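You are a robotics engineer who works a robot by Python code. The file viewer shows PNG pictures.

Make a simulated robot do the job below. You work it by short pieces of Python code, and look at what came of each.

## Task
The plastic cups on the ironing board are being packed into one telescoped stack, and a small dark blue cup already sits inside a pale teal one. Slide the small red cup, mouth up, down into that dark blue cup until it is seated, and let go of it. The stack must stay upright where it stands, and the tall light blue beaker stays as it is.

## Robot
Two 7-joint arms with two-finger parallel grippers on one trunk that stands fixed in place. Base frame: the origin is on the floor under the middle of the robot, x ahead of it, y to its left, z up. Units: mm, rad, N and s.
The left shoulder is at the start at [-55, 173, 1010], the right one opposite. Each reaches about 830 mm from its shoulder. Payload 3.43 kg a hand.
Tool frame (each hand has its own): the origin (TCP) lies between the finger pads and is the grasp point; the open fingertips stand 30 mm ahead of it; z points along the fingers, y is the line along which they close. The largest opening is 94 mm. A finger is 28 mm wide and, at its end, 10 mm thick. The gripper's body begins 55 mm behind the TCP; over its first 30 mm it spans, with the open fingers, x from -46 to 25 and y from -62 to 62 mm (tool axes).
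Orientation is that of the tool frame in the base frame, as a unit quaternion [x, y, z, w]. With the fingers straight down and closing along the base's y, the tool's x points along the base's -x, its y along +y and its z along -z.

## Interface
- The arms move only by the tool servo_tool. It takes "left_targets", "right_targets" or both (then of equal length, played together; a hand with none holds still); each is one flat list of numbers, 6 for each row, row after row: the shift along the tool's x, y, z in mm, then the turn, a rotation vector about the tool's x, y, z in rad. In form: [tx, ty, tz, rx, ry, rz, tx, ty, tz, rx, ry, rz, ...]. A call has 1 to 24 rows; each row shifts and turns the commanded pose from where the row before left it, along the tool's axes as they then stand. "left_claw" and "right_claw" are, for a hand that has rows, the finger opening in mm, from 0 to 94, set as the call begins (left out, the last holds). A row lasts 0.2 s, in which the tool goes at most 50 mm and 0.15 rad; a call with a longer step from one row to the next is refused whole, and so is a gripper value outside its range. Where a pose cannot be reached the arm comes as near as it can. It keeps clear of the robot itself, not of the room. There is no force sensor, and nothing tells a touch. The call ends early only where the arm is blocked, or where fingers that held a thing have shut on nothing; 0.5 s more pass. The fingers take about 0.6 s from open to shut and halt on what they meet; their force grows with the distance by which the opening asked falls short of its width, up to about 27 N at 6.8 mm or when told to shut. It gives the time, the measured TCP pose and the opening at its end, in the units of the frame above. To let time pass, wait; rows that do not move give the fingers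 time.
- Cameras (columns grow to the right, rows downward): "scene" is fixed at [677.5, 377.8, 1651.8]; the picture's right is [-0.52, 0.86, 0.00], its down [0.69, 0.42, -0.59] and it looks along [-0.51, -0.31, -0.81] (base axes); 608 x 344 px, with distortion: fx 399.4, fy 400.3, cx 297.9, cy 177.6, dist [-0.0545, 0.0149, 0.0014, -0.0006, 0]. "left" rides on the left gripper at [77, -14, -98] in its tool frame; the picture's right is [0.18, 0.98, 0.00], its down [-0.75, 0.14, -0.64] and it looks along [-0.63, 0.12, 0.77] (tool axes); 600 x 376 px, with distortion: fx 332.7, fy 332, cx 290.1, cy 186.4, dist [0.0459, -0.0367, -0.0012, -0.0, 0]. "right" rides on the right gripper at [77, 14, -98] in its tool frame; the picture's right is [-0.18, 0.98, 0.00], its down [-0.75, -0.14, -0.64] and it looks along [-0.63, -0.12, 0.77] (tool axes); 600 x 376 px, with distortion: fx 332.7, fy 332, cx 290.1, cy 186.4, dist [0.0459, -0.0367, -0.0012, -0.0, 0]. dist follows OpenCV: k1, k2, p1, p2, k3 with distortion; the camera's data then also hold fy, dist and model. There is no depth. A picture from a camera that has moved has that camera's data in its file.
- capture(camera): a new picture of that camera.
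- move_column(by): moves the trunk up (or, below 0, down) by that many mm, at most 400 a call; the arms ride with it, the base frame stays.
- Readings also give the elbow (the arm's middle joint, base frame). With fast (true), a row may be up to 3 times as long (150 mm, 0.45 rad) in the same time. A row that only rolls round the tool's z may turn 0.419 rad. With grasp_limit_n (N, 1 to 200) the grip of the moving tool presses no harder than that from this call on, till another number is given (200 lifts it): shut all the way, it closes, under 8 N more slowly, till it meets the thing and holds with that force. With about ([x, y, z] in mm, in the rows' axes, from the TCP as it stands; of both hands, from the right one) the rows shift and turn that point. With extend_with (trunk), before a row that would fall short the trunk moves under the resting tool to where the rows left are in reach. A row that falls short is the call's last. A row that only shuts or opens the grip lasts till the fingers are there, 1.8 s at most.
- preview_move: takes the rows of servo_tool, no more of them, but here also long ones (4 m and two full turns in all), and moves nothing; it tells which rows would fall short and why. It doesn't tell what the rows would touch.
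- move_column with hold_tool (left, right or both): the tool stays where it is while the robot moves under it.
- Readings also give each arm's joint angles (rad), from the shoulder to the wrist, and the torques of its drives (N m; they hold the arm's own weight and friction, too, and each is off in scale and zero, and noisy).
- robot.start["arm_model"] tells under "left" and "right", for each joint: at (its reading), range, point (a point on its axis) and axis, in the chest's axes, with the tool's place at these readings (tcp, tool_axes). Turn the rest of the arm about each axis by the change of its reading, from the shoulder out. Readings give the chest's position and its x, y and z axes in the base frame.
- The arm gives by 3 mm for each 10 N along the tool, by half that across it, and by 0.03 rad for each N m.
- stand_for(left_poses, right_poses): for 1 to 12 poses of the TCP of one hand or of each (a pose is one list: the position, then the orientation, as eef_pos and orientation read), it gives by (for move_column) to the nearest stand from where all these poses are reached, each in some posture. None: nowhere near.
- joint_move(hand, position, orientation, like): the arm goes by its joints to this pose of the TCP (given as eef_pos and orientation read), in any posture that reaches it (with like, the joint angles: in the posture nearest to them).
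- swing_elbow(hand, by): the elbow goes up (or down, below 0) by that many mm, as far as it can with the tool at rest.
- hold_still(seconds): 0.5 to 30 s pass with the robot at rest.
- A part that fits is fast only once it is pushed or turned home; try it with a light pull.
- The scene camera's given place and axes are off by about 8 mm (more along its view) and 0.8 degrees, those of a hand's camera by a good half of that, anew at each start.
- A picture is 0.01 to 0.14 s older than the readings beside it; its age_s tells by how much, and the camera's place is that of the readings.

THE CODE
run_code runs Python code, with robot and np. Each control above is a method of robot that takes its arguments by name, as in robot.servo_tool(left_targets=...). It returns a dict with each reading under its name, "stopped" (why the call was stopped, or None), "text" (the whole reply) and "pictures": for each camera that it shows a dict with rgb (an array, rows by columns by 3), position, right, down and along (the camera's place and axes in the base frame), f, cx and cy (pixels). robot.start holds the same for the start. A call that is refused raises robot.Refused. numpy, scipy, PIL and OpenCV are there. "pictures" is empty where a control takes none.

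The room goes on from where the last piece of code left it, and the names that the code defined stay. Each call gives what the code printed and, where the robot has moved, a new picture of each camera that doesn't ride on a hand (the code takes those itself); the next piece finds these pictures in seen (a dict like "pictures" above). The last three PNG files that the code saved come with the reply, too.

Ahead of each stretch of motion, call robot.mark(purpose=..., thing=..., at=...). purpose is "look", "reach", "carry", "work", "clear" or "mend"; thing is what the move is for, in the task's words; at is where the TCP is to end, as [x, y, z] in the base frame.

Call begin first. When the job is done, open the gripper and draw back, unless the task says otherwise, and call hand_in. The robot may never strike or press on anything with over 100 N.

Request:
begin()

```text
The code runs in /workdir/runs/start0.
time: 0.0
left_eef_pos: [253.9, 260.5, 1194.0]
left_orientation: [0.0, 1.0, 0.0, 0.0]
left_width: 94.1
left_joint angles: [0.34, -0.194, 0.459, 1.492, -0.279, 1.716, 0.037]
left_joint torques: [-3.29, -6.62, 2.27, -5.48, 0.03, -0.05, -0.13]
left_elbow: [-36.5, 258.8, 1321.8]
right_eef_pos: [297.4, -12.5, 1155.2]
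right_orientation: [0.001, 1.0, -0.001, 0.0]
right_width: 93.9
right_joint angles: [-0.965, 0.262, -0.264, 1.391, -0.288, 1.618, 0.686]
right_joint torques: [-4.01, -6.71, 2.82, -5.03, 0.01, -0.05, 0.02]
right_elbow: [62.1, -191.8, 1312.4]
trunk travel left (down, up): [-286.0, 49.0]
chest position: [-84.1, 0.6, 1013.9]
chest axes: [[0.9905, 0.0, -0.1373], [0.0, 1.0, 0.0], [0.1373, 0.0, 0.9905]]
at 0 s; pictures: scene
```

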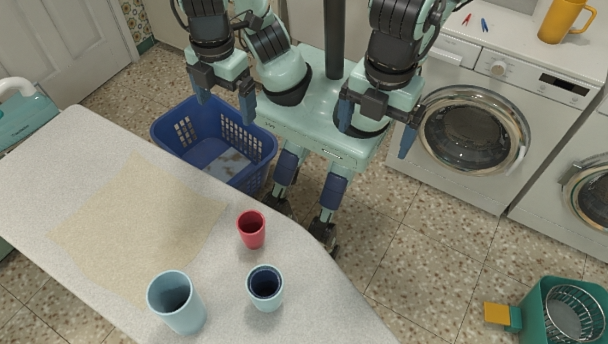

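```python
import cv2, json
from PIL import Image
print(robot.start.keys())
print({k:v for k,v in robot.start.items() if k not in('pictures','text')})
P={}
for c in ['scene','left','right']:
    r=robot.capture(camera=c)
    p=r['pictures'][c]; P[c]=p
    print(c,{k:v for k,v in p.items() if k!='rgb'})
im=Image.fromarray(P['scene']['rgb']).crop((120,180,340,344)).resize((1320,984),Image.BICUBIC);im.save('s.png')
for c in ['left','right']:
    Image.fromarray(P[c]['rgb']).resize((1200,752),Image.BICUBIC).save(c+'.png')
```

```text
dict_keys(['stopped', 'text', 'time', 'left_eef_pos', 'left_orientation', 'left_width', 'left_joint angles', 'left_joint torques', 'left_elbow', 'right_eef_pos', 'right_orientation', 'right_width', 'right_joint angles', 'right_joint torques', 'right_elbow', 'trunk travel left (down, up)', 'chest position', 'chest axes', 'pictures', 'arm_model'])
{'stopped': None, 'time': 0.0, 'left_eef_pos': [253.9, 260.5, 1194.0], 'left_orientation': [0.0, 1.0, 0.0, 0.0], 'left_width': 94.1, 'left_joint angles': [0.34, -0.194, 0.459, 1.492, -0.279, 1.716, 0.037], 'left_joint torques': [-3.29, -6.62, 2.27, -5.48, 0.03, -0.05, -0.13], 'left_elbow': [-36.5, 258.8, 1321.8], 'right_eef_pos': [297.4, -12.5, 1155.2], 'right_orientation': [0.001, 1.0, -0.001, 0.0], 'right_width': 93.9, 'right_joint angles': [-0.965, 0.262, -0.264, 1.391, -0.288, 1.618, 0.686], 'right_joint torques': [-4.01, -6.71, 2.82, -5.03, 0.01, -0.05, 0.02], 'right_elbow': [62.1, -191.8, 1312.4], 'trunk travel left (down, up)': [-286.0, 49.0], 'chest position': [-84.1, 0.6, 1013.9], 'chest axes': [[0.9905, 0.0, -0.1373], [0.0, 1.0, 0.0], [0.1373, 0.0, 0.9905]], 'arm_model': {'left': {'at': [0.34016, -0.19373, 0.45885, 1.49278, -0.2789, 1.71496, 0.03578], 'range': [[-2.25147, 2.25147], [-1.46608, 2.05949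], [-2.56563, 2.56563], [0.03491, 2.56563], [-2.86234, 2.86234], [-2.00713, 2.00713], [-3.00197, 3.00197]], 'point': [[30.0, 119.2, -148.5], [30.0, 173.4, 0.0], [12.4, 200.2, 91.3], [6.1, 260.4, 311.6], [88.4, 267.0, 370.8], [282.7, 259.8, 427.0], [292.3, 259.8, 357.7]], 'axis': [[0.0, 0.3429, 0.9394], [-0.3337, 0.8855, -0.3233], [0.1816, -0.2761, -0.9438], [0.1106, 0.9594, -0.2594], [-0.96, 0.0356, -0.2777], [0.0356, 0.9994, 0.0052], [-0.1369, -0.0003, 0.9906]], 'slides': [False, False, False, False, False, False, False], 'tcp': [310.8, 259.8, 224.0], 'tool_axes': [[-0.9906, 0.0001, -0.1369], [0.0, 1.0, 0.0003], [0.1369, 0.0003, -0.9906]]}, 'right': {'at': [-0.96464, 0.26162, -0.26285, 1.39068, -0.28798, 1.61827, 0.68557], 'range': [[-2.25147, 2.25147], [-1.46608, 2.05949], [-2.56563, 2.56563], [0.03491, 2.56563], [-2.86234, 2.86234], [-2.00713, 2.00713], [-3.00197, 3.00197]], 'point': [[30.0, -119.2, -148.5], [30.0, -173.4, 0.0], [44.3, -186.2, 94.8], [104.0, -192.2, 315.3], [176.7, -140.8, 364.2], [330.3, -12.8, 395.3], [340.0, -12.8, 325.9]], 'axis': [[0.0, 0.3429, -0.9394], [-0.8218, 0.5352, 0.1954], [0.1474, -0.1315, 0.9803], [-0.6506, 0.7336, 0.1962], [0.7594, 0.6323, 0.1534], [-0.6271, 0.7741, -0.087], [0.1374, 0.0, -0.9905]], 'slides': [False, False, False, False, False, False, False], 'tcp': [358.5, -12.8, 192.2], 'tool_axes': [[-0.9905, 0.0, -0.1374], [0.0, 1.0, 0.0], [0.1374, 0.0, -0.9905]]}}}
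scene {'position': array([ 677.5,  377.8, 1651.8]), 'right': array([-0.518 ,  0.8554,  0.    ]), 'down': array([ 0.6904,  0.418 , -0.5904]), 'along': array([-0.5051, -0.3058, -0.8071]), 'f': 399.4, 'cx': 297.9, 'cy': 177.6, 'fy': 400.3, 'dist': array([-0.0545,  0.0149,  0.0014, -0.0006,  0.    ]), 'model': 'radial', 'age_s': 0.092}
left {'position': array([ 176.6,  245. , 1290.4]), 'right': array([-0.1845,  0.9828, -0.    ]), 'down': array([0.7546, 0.1417, 0.6406]), 'along': array([ 0.6296,  0.1182, -0.7679]), 'f': 332.7, 'cx': 290.1, 'cy': 186.4, 'fy': 332.0, 'dist': array([ 0.0459, -0.0367, -0.0012, -0.    ,  0.    ]), 'model': 'radial', 'age_s': 0.065}
right {'position': array([ 221.9,    2.7, 1252.7]), 'right': array([ 1.841e-01,  9.829e-01, -3.000e-04]), 'down': array([ 0.7537, -0.141 ,  0.642 ]), 'along': array([ 0.6309, -0.1185, -0.7667]), 'f': 332.7, 'cx': 290.1, 'cy': 186.4, 'fy': 332.0, 'dist': array([ 0.0459, -0.0367, -0.0012, -0.    ,  0.    ]), 'model': 'radial', 'age_s': 0.083}
at 0 s; pictures: s.png, left.png, right.png
```

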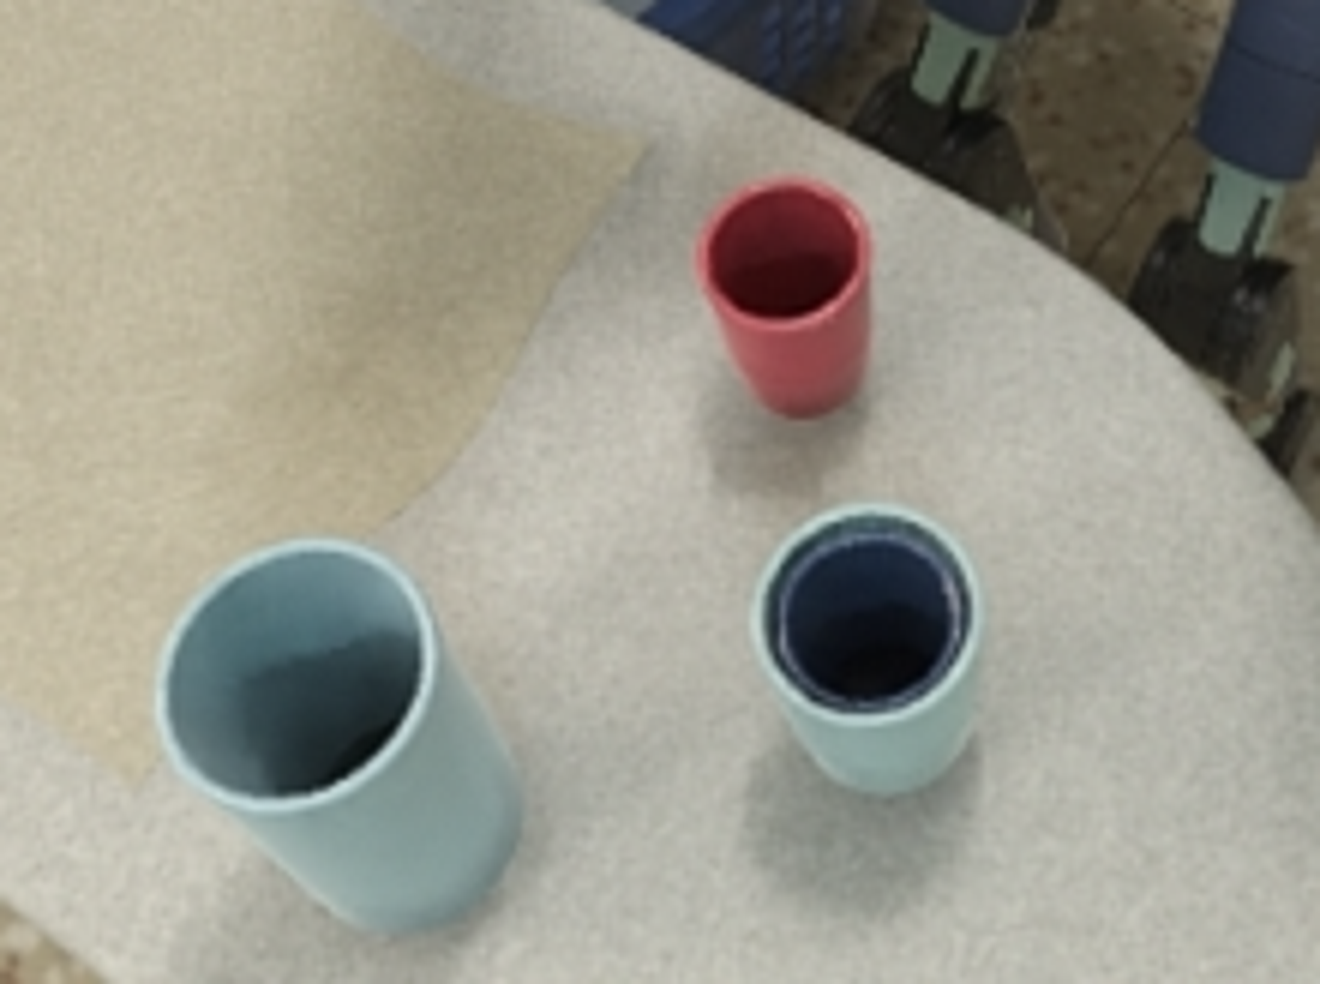

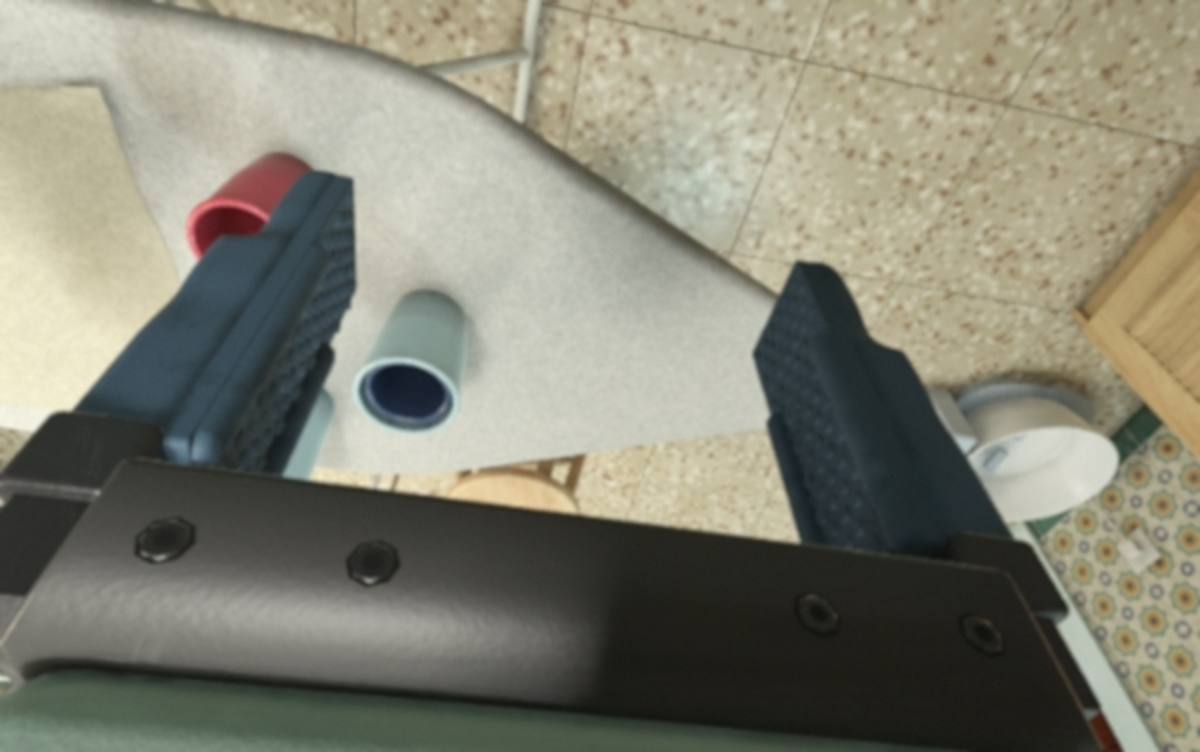

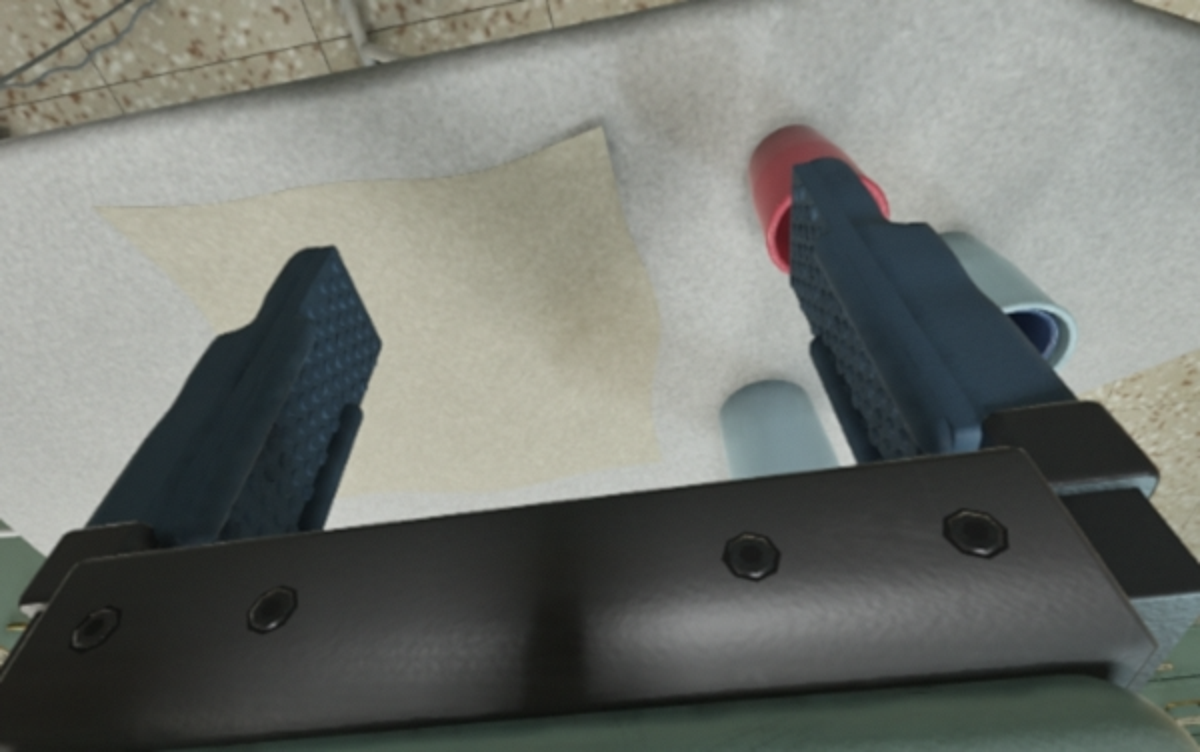

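```python
from scipy.optimize import least_squares
from scipy.spatial.transform import Rotation as Rot
def KD(p): return np.array([[p['f'],0,p['cx']],[0,p['fy'],p['cy']],[0,0,1.]]), np.array(p['dist'],float)
def Rc(p): return np.array([p['right'],p['down'],p['along']],float)
def proj(p,X):
    X=np.atleast_2d(X).astype(float); Y=(X-p['position'])@Rc(p).T
    K,D=KD(p)
    return cv2.projectPoints(Y,np.zeros(3),np.zeros(3),K,D)[0][:,0]
def ray(p,uv):
    K,D=KD(p); n=cv2.undistortPoints(np.array(uv,float).reshape(-1,1,2),K,D)[:,0]
    d=np.c_[n,np.ones(len(n))]@Rc(p); return d/np.linalg.norm(d,axis=1)[:,None]
def onz(p,uv,z):
    d=ray(p,uv); return p['position']+d*((z-p['position'][2])/d[:,2])[:,None]
def tri(obs):
    A=np.zeros((3,3));b=np.zeros(3)
    for p,uv in obs:
        d=ray(p,uv)[0];M=np.eye(3)-np.outer(d,d);A+=M;b+=M@p['position']
    X=np.linalg.solve(A,b);return X,[proj(p,X)[0]-uv for p,uv in obs]
def zoom(p,box,s,name,over=None):
    im=np.array(Image.fromarray(p['rgb']).crop(box).resize(((box[2]-box[0])*s,(box[3]-box[1])*s),Image.BICUBIC))
    if over is not None:
        for uv in over:
            for u,v in uv: cv2.circle(im,(int(round((u+.5-box[0])*s-.5)),int(round((v+.5-box[1])*s-.5))),1,(255,255,0),-1)
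    Image.fromarray(im).save(name)
S=lambda x,y:np.array([(x+.5)/6+120-.5,(y+.5)/6+180-.5])
H=lambda x,y:np.array([(x+.5)/2-.5,(y+.5)/2-.5])
print('teal',tri([(P['scene'],S(868,615)),(P['left'],H(407,394))]))
print('cloth',tri([(P['scene'],S(648,143)),(P['left'],H(100,86)),(P['right'],H(602,126))]))
print('red',tri([(P['scene'],S(785,253)),(P['left'],H(235,233)),(P['right'],H(828,226))]))
zoom(P['left'],(80,60,250,230),6,'l.png')
zoom(P['right'],(350,45,550,215),6,'r.png')
```

```text
teal (array([478.18154301, 187.36597368, 968.81083567]), [array([0.19111593, 0.08266517]), array([-0.27852444, -0.00411333])])
cloth (array([347.71870834,  -7.25824074, 890.28229804]), [array([-0.02896114,  1.30951999]), array([-4.72003967,  0.80151868]), array([ 1.95188611, -3.65283784])])
red (array([387.83649   ,  91.40377957, 961.43702624]), [array([-0.40752649,  0.29617528]), array([-1.02534634,  3.2475312 ]), array([ 0.81129168, -4.88648753])])
at 0 s; pictures: l.png, r.png
```

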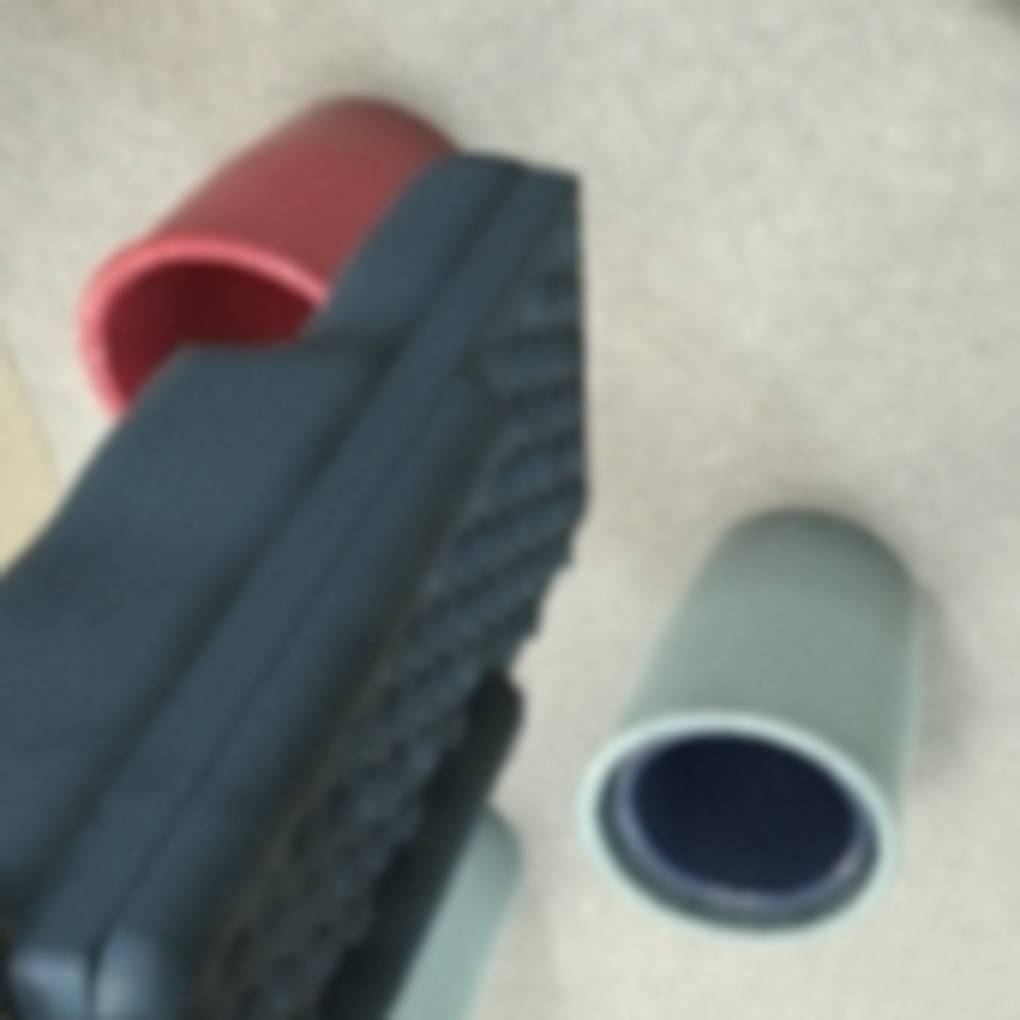

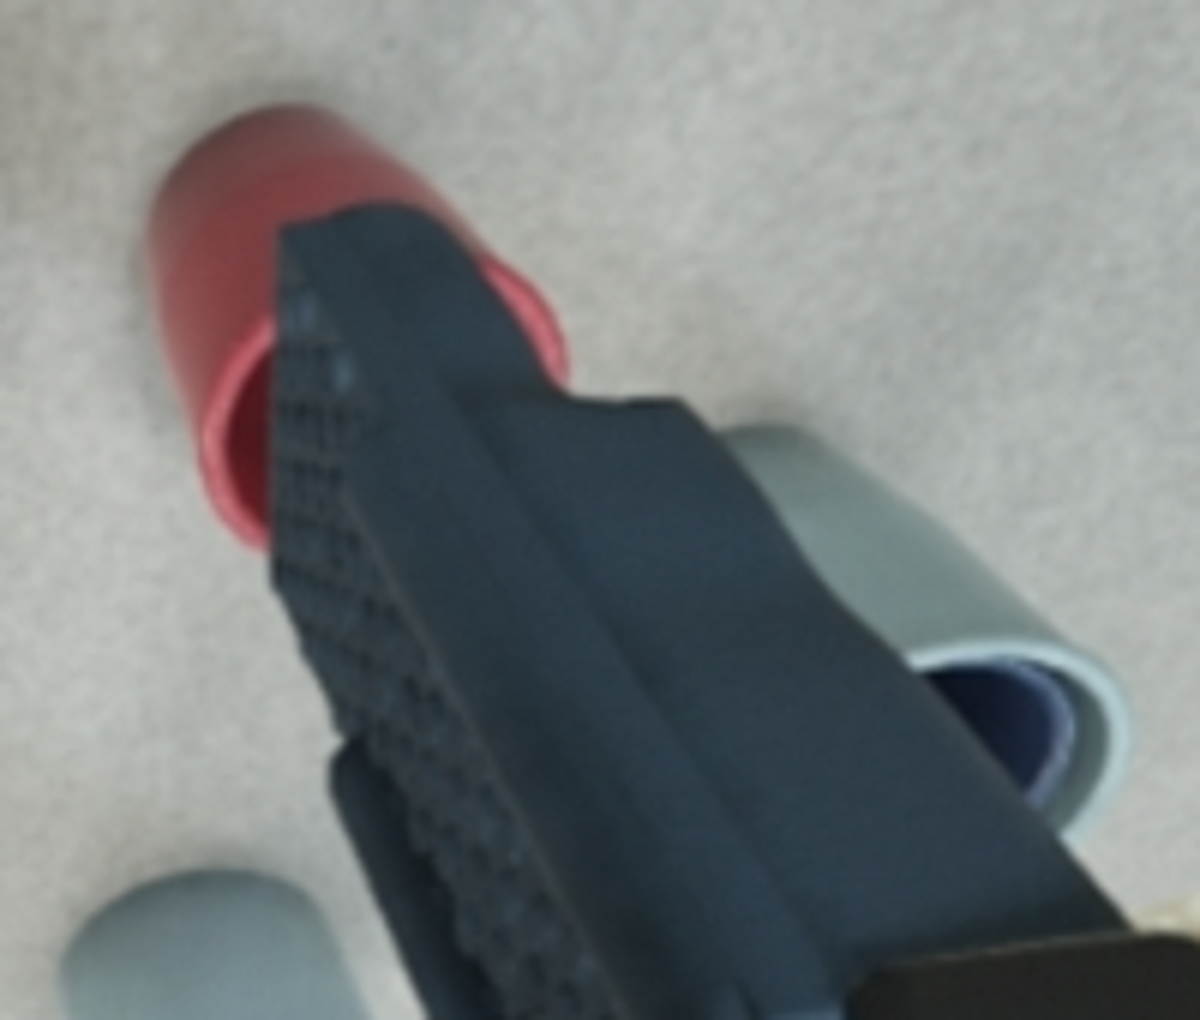

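```python
def Z(box,s): return lambda pts:(np.array(pts,float)+.5)/s+np.array(box[:2])-.5
zs=Z((120,180),6); zl=Z((80,60),6); zr=Z((350,45),6)
def fitc(obs,x0,fixz=None):
    def f(x):
        z=x[2] if fixz is None else fixz
        return np.concatenate([np.linalg.norm(onz(p,uv,z)[:,:2]-x[:2],axis=1)-x[3] for p,uv in obs])
    r=least_squares(f,x0);return r.x.round(1),np.round(np.sqrt(np.mean(r.fun**2)),2)
def circ(x,y,z,r,n=60):
    a=np.linspace(0,2*np.pi,n,endpoint=False);return np.c_[x+r*np.cos(a),y+r*np.sin(a),np.full(n,z)]
red_s=zs([(697,262),(712,215),(750,183),(795,174),(840,190),(866,220),(872,250),(853,295),(815,323),(775,331),(730,315),(705,290)])
red_l=zl([(120,420),(92,378),(80,325),(92,280),(130,248),(190,235),(260,250),(325,283)])
red_r=zr([(262,550),(220,515),(198,450),(212,380),(265,320),(490,255),(540,293),(568,345),(568,380)])
teal_s=zs([(752,620),(770,560),(815,518),(875,503),(935,519),(975,560),(986,610),(965,675),(915,715),(860,727),(800,708),(764,668)])
teal_l=zl([(578,805),(598,755),(650,720),(720,711),(800,728),(865,775),(898,845),(880,900),(820,935),(750,940),(670,918),(605,868)])
teal_r=zr([(910,655),(990,637),(1060,647),(1115,685),(1133,735),(1115,795),(1070,843)])
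for nm,ob in [('red',[(P['scene'],red_s),(P['left'],red_l),(P['right'],red_r)]),('teal',[(P['scene'],teal_s),(P['left'],teal_l),(P['right'],teal_r)])]:
    x0=[388,91,961,28] if nm=='red' else [478,187,968,33]
    print(nm,fitc(ob,x0),fitc(ob[:2],x0),fitc(ob[1:],x0))
    for o in ob: print('  ',fitc([o],x0,x0[2]))
blue_s=zs([(778,620),(795,565),(830,538),(875,530),(925,545),(958,585),(960,630),(935,680),(800,680)])
blue_si=zs([(790,620),(803,572),(835,547),(875,540),(920,555),(945,590),(947,630),(925,672),(870,703),(810,675)])
for z in [955,960,965]: print(z,fitc([(P['scene'],blue_s)],[478,187,z,28],z),fitc([(P['scene'],blue_si)],[478,187,z,28],z))
bk=zs([(157,700),(180,620),(240,558),(320,536),(400,565),(438,640),(420,725),(355,790),(270,812),(190,778)])
for z in [980,1000,1020]: print(fitc([(P['scene'],bk)],[580,80,z,40],z))
print(onz(P['scene'],zs([(803,420),(885,797),(410,935)]),885))
print(onz(P['left'],zl([(370,97),(810,510)]),885))
print(onz(P['right'],zr([(250,110),(190,873)]),885))
```

```text
red (array([389.1,  91.8, 963.2,  27.7]), np.float64(2.75)) (array([388.2,  94.8, 965.7,  27.9]), np.float64(1.89)) (array([397.5,  92.4, 953.6,  29.1]), np.float64(0.83))
   (array([386. ,  90.9, 953.1,  29.1]), np.float64(0.35))
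   (array([390.8,  94.8, 961. ,  27.5]), np.float64(0.16))
   (array([ 394.6,   90.6, 2001.7,   28.5]), np.float64(0.38))
teal (array([479. , 187. , 971.4,  33.2]), np.float64(1.89)) (array([478. , 187.8, 971.6,  33.9]), np.float64(0.83)) (array([483. , 187.3, 967.7,  33.2]), np.float64(1.43))
   (array([476.8, 186.5, 968.1,  34.8]), np.float64(0.11))
   (array([ 481.4,  187.4, 1027.9,   33.5]), np.float64(0.41))
   (array([485.8, 186.8, 968. ,  33.8]), np.float64(0.36))
955 (array([474.2, 183.7, 955. ,  28.2]), np.float64(0.35)) (array([474.8, 183.7, 955. ,  24.9]), np.float64(0.72))
960 (array([475.7, 185.1, 960. ,  28. ]), np.float64(0.35)) (array([ 476.2,  185.1, -129. ,   24.7]), np.float64(0.72))
965 (array([477.1, 186.5, 965. ,  27.8]), np.float64(0.34)) (array([477.7, 186.5, 965. ,  24.5]), np.float64(0.71))
(array([581.4,  58.5, 980. ,  40.9]), np.float64(0.41))
(array([ 584.3,   68. , 2159.7,   39.7]), np.float64(0.4))
(array([ 587.1,   77.5, 1020. ,   38.5]), np.float64(0.39))
[[406.3545973  104.1762078  885.        ]
 [501.34508864 202.16362926 885.        ]
 [614.11982848 100.16567511 885.        ]]
[[368.29577073  94.55984336 885.        ]
 [452.19346349 186.72227896 885.        ]]
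[[371.75106649  86.80712742 885.        ]
 [555.69441814  74.51217139 885.        ]]
at 0 s; pictures: none, as the robot has not moved
```

```python
def prof(p,uv,c):
    d=ray(p,uv);o=p['position'];out=[]
    for v in d:
        t=((np.array(c)-o[:2])@v[:2])/(v[:2]@v[:2]);X=o+t*v
        out.append((round(X[2],1),round(np.linalg.norm(X[:2]-c),1)))
    return np.array(out)
def avg(cam,n=8):
    ps=[robot.capture(camera=cam)['pictures'][cam] for i in range(n)]
    p=dict(ps[-1]);p['rgb']=np.mean([q['rgb'].astype(float) for q in ps],0).round().astype(np.uint8);return p
print(prof(P['scene'],zs([(716,320),(728,352),(742,380),(760,403),(872,300),(871,340),(866,372),(855,395)]),[386,90.9]))
print(prof(P['left'],zl([(165,220),(200,185),(240,150),(280,122),(320,102)]),[390.8,94.8]))
print(prof(P['right'],zr([(185,400),(165,340),(152,280),(148,230),(460,230),(420,180),(380,145),(340,115)]),[394.6,90.6]))
zoom(P['scene'],(228,202,278,256),18,'s.png')
dn=[0,1,0,0]
for h in ['left','right']:
    print(h,robot.stand_for(**{h+'_poses':[[391,93,970]+dn,[391,93,1080]+dn,[481,187,1080]+dn,[481,187,1000]+dn]})['text'])
```

```text
[[928.   27.2]
 [903.8  25.9]
 [880.9  23.5]
 [859.8  19.1]
 [919.4  26.4]
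 [890.6  24.1]
 [866.8  20.6]
 [849.8  15.4]]
[[939.   25.7]
 [923.3  25.6]
 [905.3  24.8]
 [887.9  23.2]
 [871.5  20.4]]
[[929.5  26. ]
 [906.6  25. ]
 [882.4  22.8]
 [861.8  19.6]
 [929.1  24.8]
 [907.1  24.6]
 [887.1  22.9]
 [866.8  20.5]]
left by: None
right by: None
at 0 s; pictures: scene, s.png
```

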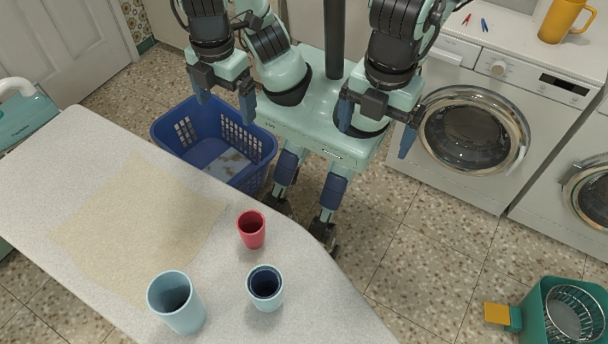

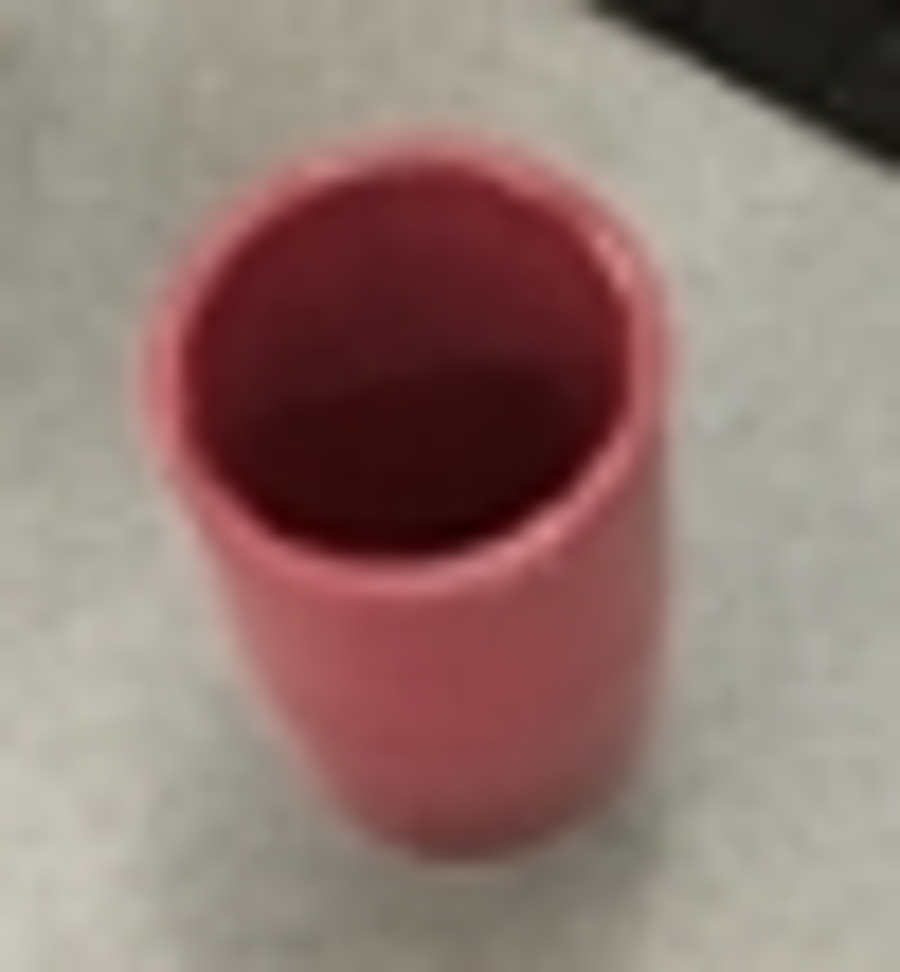

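```python
def hull(p,uv,c,zz): return np.array([np.linalg.norm(onz(p,uv,z)[:,:2]-c,axis=1).min() for z in zz]).round(1)
zz=np.arange(875,950,10);print(zz)
print(hull(P['left'],zl([(165,220),(200,185),(240,150),(280,122),(320,102),(370,97),(420,115),(455,145)]),[390.8,94.8],zz))
print(hull(P['right'],zr([(185,400),(165,340),(152,280),(148,230),(165,180),(200,143),(250,110),(460,230),(420,180),(380,145),(340,115)]),[394.6,90.6],zz))
def ori(az,tilt): return Rot.from_euler('z',az,degrees=True)*Rot.from_euler('y',-tilt,degrees=True)*Rot.from_quat([0,1,0,0])
def rows_of(p0,R0,poses):
    out=[]
    for p,R in poses:
        out+=list(R0.inv().apply(np.array(p)-p0))+list((R0.inv()*R).as_rotvec());p0,R0=np.array(p,float),R
    return [float(v) for v in out]
def line(p0,R0,p1,R1,n):
    rv=(R0.inv()*R1).as_rotvec();t=np.arange(1,n+1)/n;s=t*t*(3-2*t)
    return [(p0+(np.array(p1)-p0)*k,R0*Rot.from_rotvec(rv*k)) for k in s]
cp=np.array(robot.start['left_eef_pos']);cR=Rot.from_quat(robot.start['left_orientation'])
for az,t in [(-35,25),(-30,20),(-30,30)]:
    G=ori(az,t);zt=G.apply([0,0,1]);rim=np.array([391,93,959.]);st=np.array([481,187,0.])
    ps=[(rim-75*zt,G),(rim-12*zt,G),(rim-12*zt+[20,20,110],G),(st+[0,0,1070]-12*zt,G),(st+[0,0,995]-12*zt,G),(st+[0,0,1010]-110*zt,G)]
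    print(az,t,zt.round(2),robot.preview_move(left_targets=rows_of(cp,cR,ps))['text'])
```

```text
[875 885 895 905 915 925 935 945]
[16.4 22.  23.6 24.8 25.7 25.6 25.9 26.1]
[17.8 22.4 23.3 24.6 25.  24.9 25.1 26.5]
-35 25 [ 0.35 -0.24 -0.91] every row is in reach
-30 20 [ 0.3  -0.17 -0.94] every row is in reach
-30 30 [ 0.43 -0.25 -0.87] every row is in reach
at 0 s; pictures: scene
```

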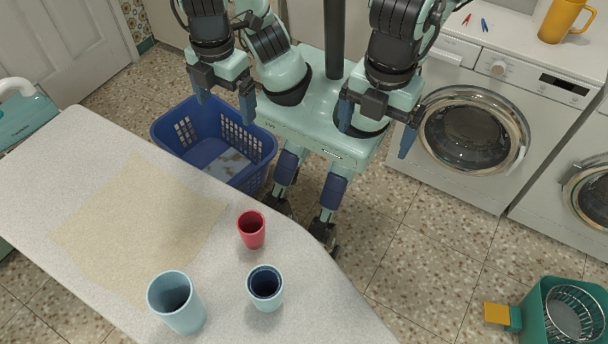

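```python
G=ori(-35,25);zt=G.apply([0,0,1])
def go(poses,**k):
    global cp,cR
    r=robot.servo_tool(left_targets=rows_of(cp,cR,poses),**k)
    cp,cR=np.array(poses[-1][0],float),poses[-1][1]
    print(r['stopped'],r['time'],r['left_eef_pos'],'cmd',cp.round(1),'rot err',(Rot.from_quat(r['left_orientation'])*cR.inv()).as_rotvec().round(4),'w',r['left_width'],r['left_joint torques'],r['chest position'])
    return r
pre=rim-65*zt
robot.mark(purpose='reach',thing='small red cup',at=pre.round(1).tolist())
r=go(line(cp,cR,pre,G,11))
A=robot.capture(camera='left');rA=A;A=A['pictures']['left']
zoom(A,(0,0,600,376),2,'l.png')
print(rA['text'])
```

```text
None 2.8 [368.6, 106.2, 1017.9] cmd [ 368.5  108.8 1017.9] rot err [ 0.0028 -0.0001 -0.0023] w 94.1 [-5.05, -8.44, 3.46, -6.25, 0.07, -0.51, -0.13] [-84.1, 0.6, 1013.9]
taken
at 3 s; pictures: scene, l.png
```

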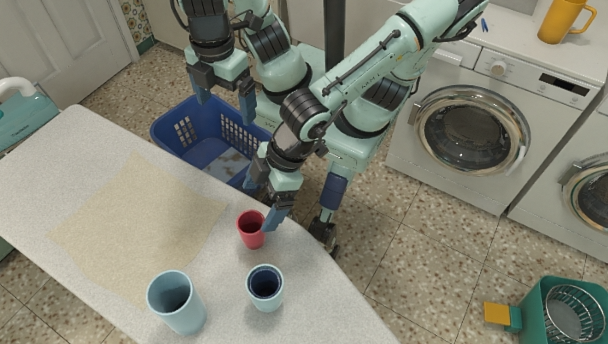

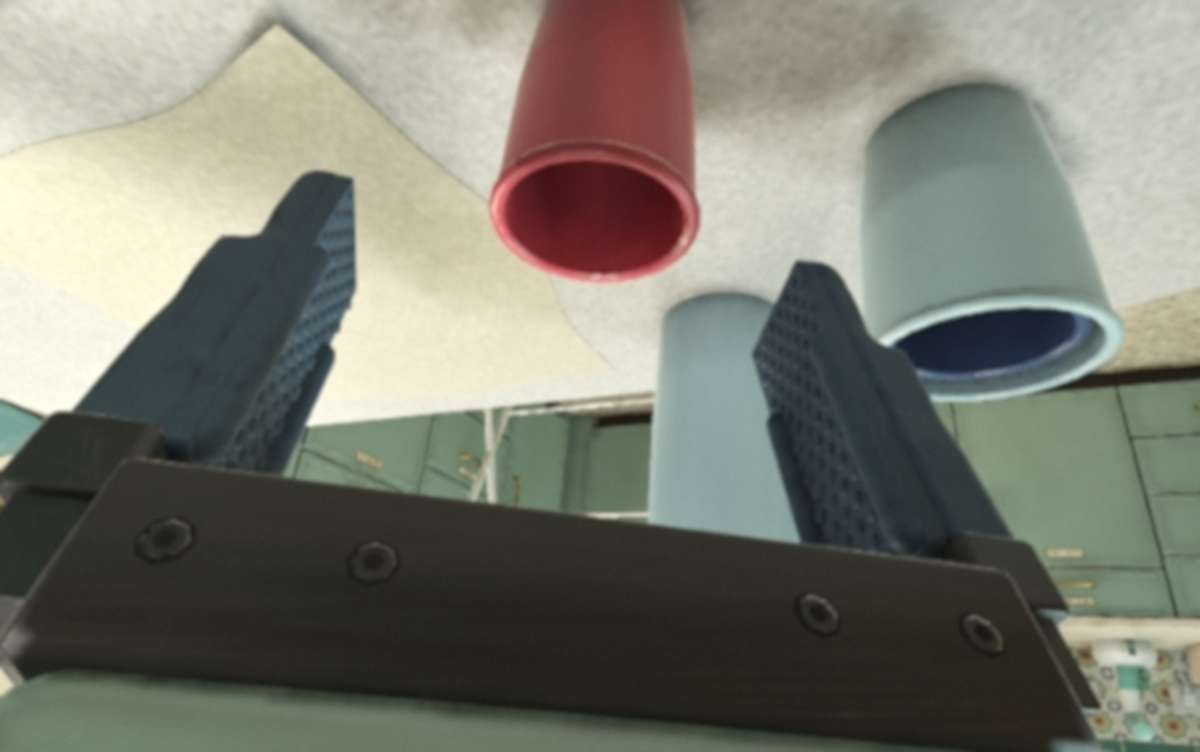

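```python
print({k:v for k,v in A.items() if k!='rgb'})
zoom(A,(235,0,365,150),8,'a1.png')
zoom(A,(420,30,575,210),7,'a2.png')
zoom(A,(120,70,460,220),4,'a3.png')
```

```text
{'position': array([ 269.3,  158. , 1073.2]), 'right': array([ 0.428 ,  0.9006, -0.0756]), 'down': array([ 0.4186, -0.1233,  0.8997]), 'along': array([ 0.801 , -0.4167, -0.4298]), 'f': 332.7, 'cx': 290.1, 'cy': 186.4, 'fy': 332.0, 'dist': array([ 0.0459, -0.0367, -0.0012, -0.    ,  0.    ]), 'model': 'radial', 'age_s': 0.09}
at 3 s; pictures: a1.png, a2.png, a3.png
```

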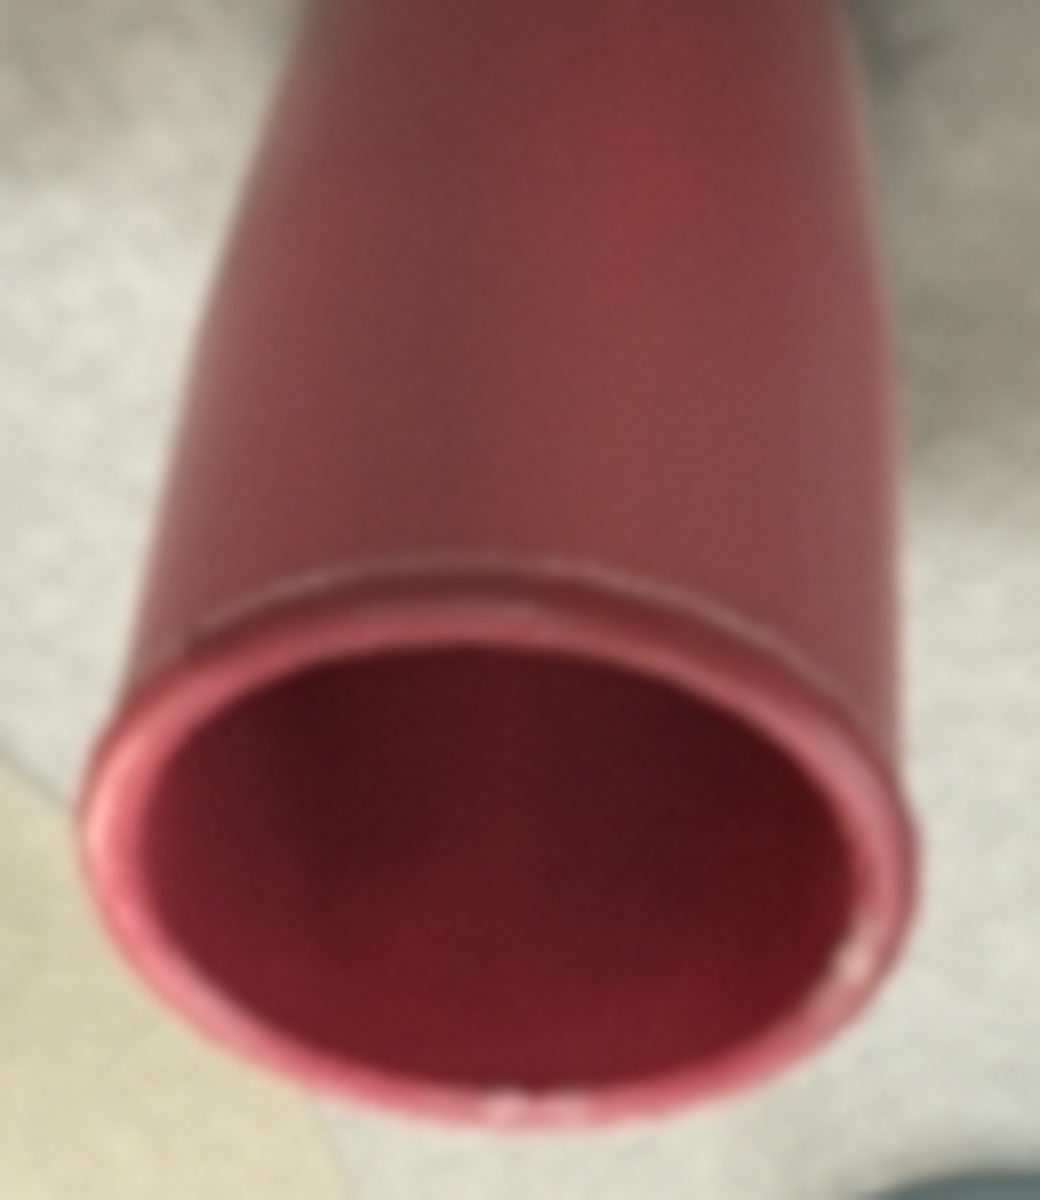

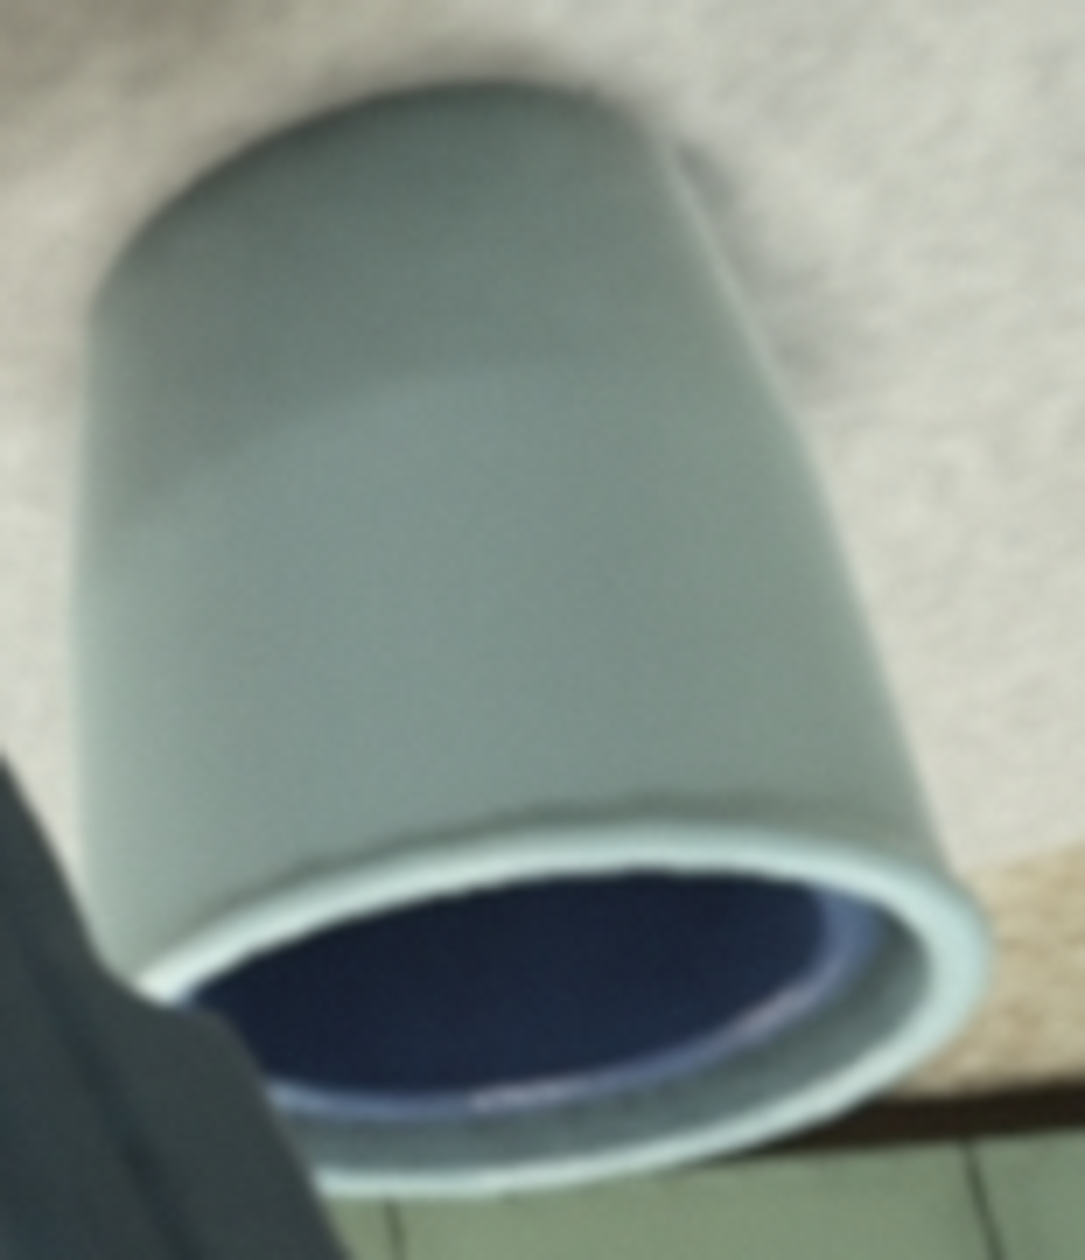

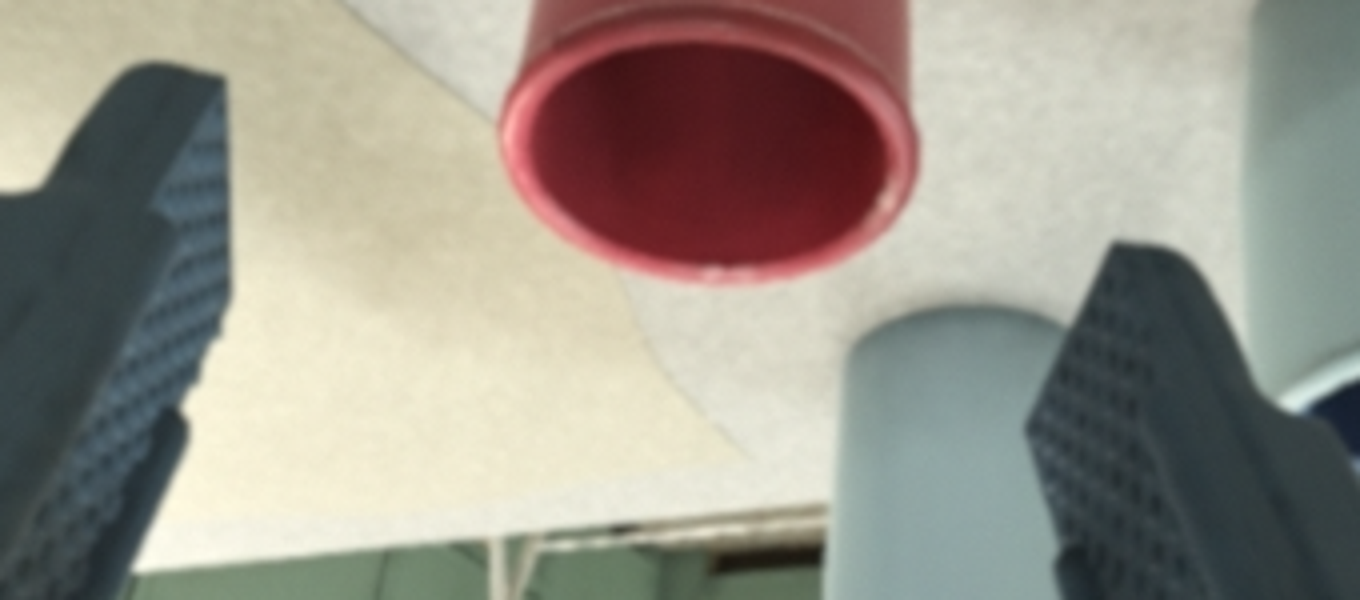

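```python
z1=Z((235,0),8);z2=Z((420,30),7);z3=Z((120,70),4)
redA_o=z1([(77,830),(92,760),(95,915),(150,985),(230,1048),(330,1100),(430,1126),(540,1135),(660,1120),(770,1075),(860,1000),(908,925),(919,865),(905,805),(480,562),(300,585),(680,598)])
redA_i=z1([(140,845),(170,765),(250,692),(360,652),(470,641),(600,658),(720,706),(810,780),(857,875),(820,975),(730,1048),(630,1085),(430,1088),(320,1050),(220,980),(160,910)])
tealA_o=z2([(330,1195),(450,1200),(600,1180),(750,1142),(870,1092),(955,1030),(992,960),(975,905)])
tealA_i=z2([(200,988),(300,938),(450,893),(620,869),(780,876),(880,906),(928,965),(890,1035),(770,1100),(600,1152),(420,1172)])
blueA_i=z2([(823,920),(805,965),(740,1015),(640,1060),(520,1088),(400,1097),(290,1085)])
blueA_o=z2([(878,930),(850,980),(770,1040),(650,1087),(520,1113),(400,1122),(310,1115)])
blue_li=zl([(632,805),(650,850),(700,880),(760,890),(820,875),(853,835),(645,765)])
red_si=Z((228,202),18)([(182,370),(225,255),(320,183),(430,160),(540,195),(610,270),(630,350),(590,460),(500,530),(390,556),(280,525),(205,450)])
def adj(p,e):
    q=dict(p);R=Rc(p);q['position']=p['position']+e[:3]@R
    R2=Rot.from_rotvec(e[3:]).as_matrix().T@R
    q['right'],q['down'],q['along']=R2;return q
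def tor(p,uv,c,r,n=np.array([0,0,1.])):
    # signed distance of rays to circle (+ outside)
    d=ray(p,uv);o=p['position'];n=n/np.linalg.norm(n);u=np.cross(n,[0,1,0]);u/=np.linalg.norm(u);v=np.cross(n,u)
    X=o+d*(((c-o)@n)/(d@n))[:,None]-c;sg=np.sign(np.linalg.norm(X,axis=1)-r)
    a=np.arctan2(X@v,X@u)
    for w in [0.5,0.05,0.005,0.0005]:
        aa=a[:,None]+np.linspace(-w,w,21)
        Q=c+r*(np.cos(aa)[...,None]*u+np.sin(aa)[...,None]*v)-o
        D=np.linalg.norm(np.cross(Q,d[:,None]),axis=2);i=D.argmin(1);a=aa[np.arange(len(a)),i]
    return sg*D.min(1)
def tres(p,uv,t,sg,px=0.5,n=np.array([0,0,1.])):
    return (tor(p,uv,t[:3],t[3],n)-sg*t[4])/np.linalg.norm(t[:3]-p['position'])*p['f']/px
RA=Rot.from_quat(r['left_orientation']);pA=np.array(r['left_eef_pos'])
T=dict(A);T['position']=RA.inv().apply(A['position']-pA)
for k in ['right','down','along']:T[k]=RA.inv().apply(A[k])
print(T['position'],T['right'],T['along'])
tips=z3([(226,76),(232,298),(1115,241),(1025,428)])
print(onz(T,tips,30))
def F(x):
    eS,eL,eR=x[:6],x[6:12],x[12:18];tr,tt,tb=x[18:23],x[23:28],x[28:33];w,zt_=x[33:35]
    s,l,rr,a=adj(P['scene'],eS),adj(adj(P['left'],eL),x[35:41]),adj(P['right'],eR),adj(adj(A,eL),x[41:47])
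    o=[tres(s,red_s,tr,1),tres(s,red_si,tr,-1),tres(l,red_l,tr,1),tres(rr,red_r,tr,1),tres(a,redA_o,tr,1),tres(a,redA_i,tr,-1),
       tres(s,teal_s,tt,1),tres(l,teal_l,tt,1),tres(rr,teal_r,tt,1),tres(a,tealA_o,tt,1),tres(a,tealA_i,tt,-1),
       tres(s,blue_s,tb,1),tres(s,blue_si,tb,-1),tres(l,blue_li,tb,-1),tres(a,blueA_o,tb,1),tres(a,blueA_i,tb,-1),
       (proj(adj(T,eL),[[w,-47,zt_],[-w,-47,zt_],[w,47,zt_],[-w,47,zt_]])-tips).ravel()/1.5,[(zt_-30)/1.],
       eS[:3]/6,eS[3:]/.01,eL[:3]/3,eL[3:]/.006,eR[:3]/3,eR[3:]/.006,x[35:38]/.7,x[38:41]/.002,x[41:44]/.7,x[44:47]/.002]
    return np.concatenate(o)
x0=np.r_[np.zeros(18),391,93,958,26,2,481,187,968,32,2,481,187,962,26,2,11,30,np.zeros(12)]
sol=least_squares(F,x0,x_scale='jac',diff_step=None);x=sol.x
sd=np.sqrt(np.diag(np.linalg.inv(sol.jac.T@sol.jac)))
np.set_printoptions(suppress=True,precision=3,linewidth=150)
print(np.sqrt(np.mean(sol.fun**2)));print(x[:18].reshape(3,6));print(x[18:33].reshape(3,5));print(sd[18:33].reshape(3,5));print(x[33:])
a=adj(adj(A,x[6:12]),x[41:47])
zz=np.arange(875,955,5);print(zz)
sil=z1([(300,10),(275,90),(250,170),(222,260),(197,340),(175,440),(152,550),(130,660)]);sil2=z1([(845,10),(865,100),(878,200),(890,300),(900,400),(903,520),(903,640),(902,740)])
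def dens(uv): return np.concatenate([np.linspace(uv[i],uv[i+1],10) for i in range(len(uv)-1)])
print(hull(a,dens(sil),x[18:20],zz));print(hull(a,dens(sil2),x[18:20],zz))
foot=z2([(110,275),(180,197),(280,132),(390,92),(490,80),(580,90)])
for z in [870,875,880,885]: print(z,np.linalg.norm(onz(a,foot,z)[:,:2]-x[23:25],axis=1),np.linalg.norm(onz(adj(P['scene'],x[:6]),zs([(885,797)]),z)[:,:2]-x[23:25],axis=1))
```

```text
[ 77.38371478 -14.65067209 -96.9481227 ] [ 1.85419801e-01  9.82649064e-01 -1.85627370e-04] [-0.63047081  0.11915241  0.7669923 ]
[[ 14.38846675 -48.72729573  30.        ]
 [-12.04135383 -48.95111149  30.        ]
 [ 13.13852323  45.24473083  30.        ]
 [-13.21449415  44.73815763  30.        ]]
0.7769068641814533
[[-3.453  3.957  6.678 -0.011 -0.005 -0.002]
 [ 2.419  0.856 -1.422 -0.003 -0.002 -0.01 ]
 [ 0.545  0.873  2.371 -0.004  0.002  0.   ]]
[[399.696  92.091 957.65   26.518   1.952]
 [489.512 187.473 967.744  32.223   1.684]
 [489.319 187.125 962.456  25.819   1.508]]
[[1.303 1.019 1.629 0.182 0.049]
 [1.586 0.959 1.571 0.214 0.086]
 [1.603 0.972 1.605 0.227 0.089]]
[13.395 29.276 -0.25   0.646 -0.245 -0.003 -0.001  0.     0.011 -0.629 -0.319  0.003  0.001 -0.001]
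[875 880 885 890 895 900 905 910 915 920 925 930 935 940 945 950]
[22.6 22.8 23.3 23.8 24.2 24.7 25.2 25.6 26.1 26.4 26.5 26.7 26.8 26.9 27.  27.6]
[22.  22.8 23.7 24.3 24.8 25.3 25.8 26.3 26.7 26.9 27.1 27.2 27.2 27.3 27.3 27.8]
870 [23.954 19.8   17.855 18.215 19.952 22.954] [24.621]
875 [25.064 23.238 22.704 23.043 23.735 25.091] [26.127]
880 [27.202 27.217 27.616 27.937 27.938 28.057] [27.64]
885 [30.149 31.534 32.562 32.869 32.399 31.619] [29.158]
at 3 s; pictures: none, as the robot has not moved
```

```python
X0=x.copy();Tc=adj(T,x[6:12])
ct=Tc['position']+((x[18:21]-a['position'])@Rc(a).T)@Rc(Tc);print('cup in tool',ct)
tgt=cp+G.apply(ct-[0,0,8]);print(tgt)
robot.mark(purpose='reach',thing='small red cup',at=tgt.round(1).tolist())
r=go(line(cp,cR,tgt,G,5),left_claw=76)
rB=r;B=robot.capture(camera='left')['pictures']['left']
b=adj(B,x[6:12])
zoom(B,(0,0,600,376),2,'l.png',[proj(b,circ(*x[18:22])),proj(b,circ(*x[23:27])),proj(Tc,[[0,y,8] for y in range(-38,39,2)])])
```

```text
cup in tool [-6.226  6.353 68.367]
[397.662  96.09  965.83 ]
None 4.3 [397.8, 96.4, 965.1] cmd [397.7  96.1 965.8] rot err [ 0.003 -0.    -0.002] w 76.1 [-6.19, -10.21, 3.68, -4.74, -0.05, -0.62, -0.05] [-84.1, 0.6, 1013.9]
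at 4 s; pictures: scene, l.png
```

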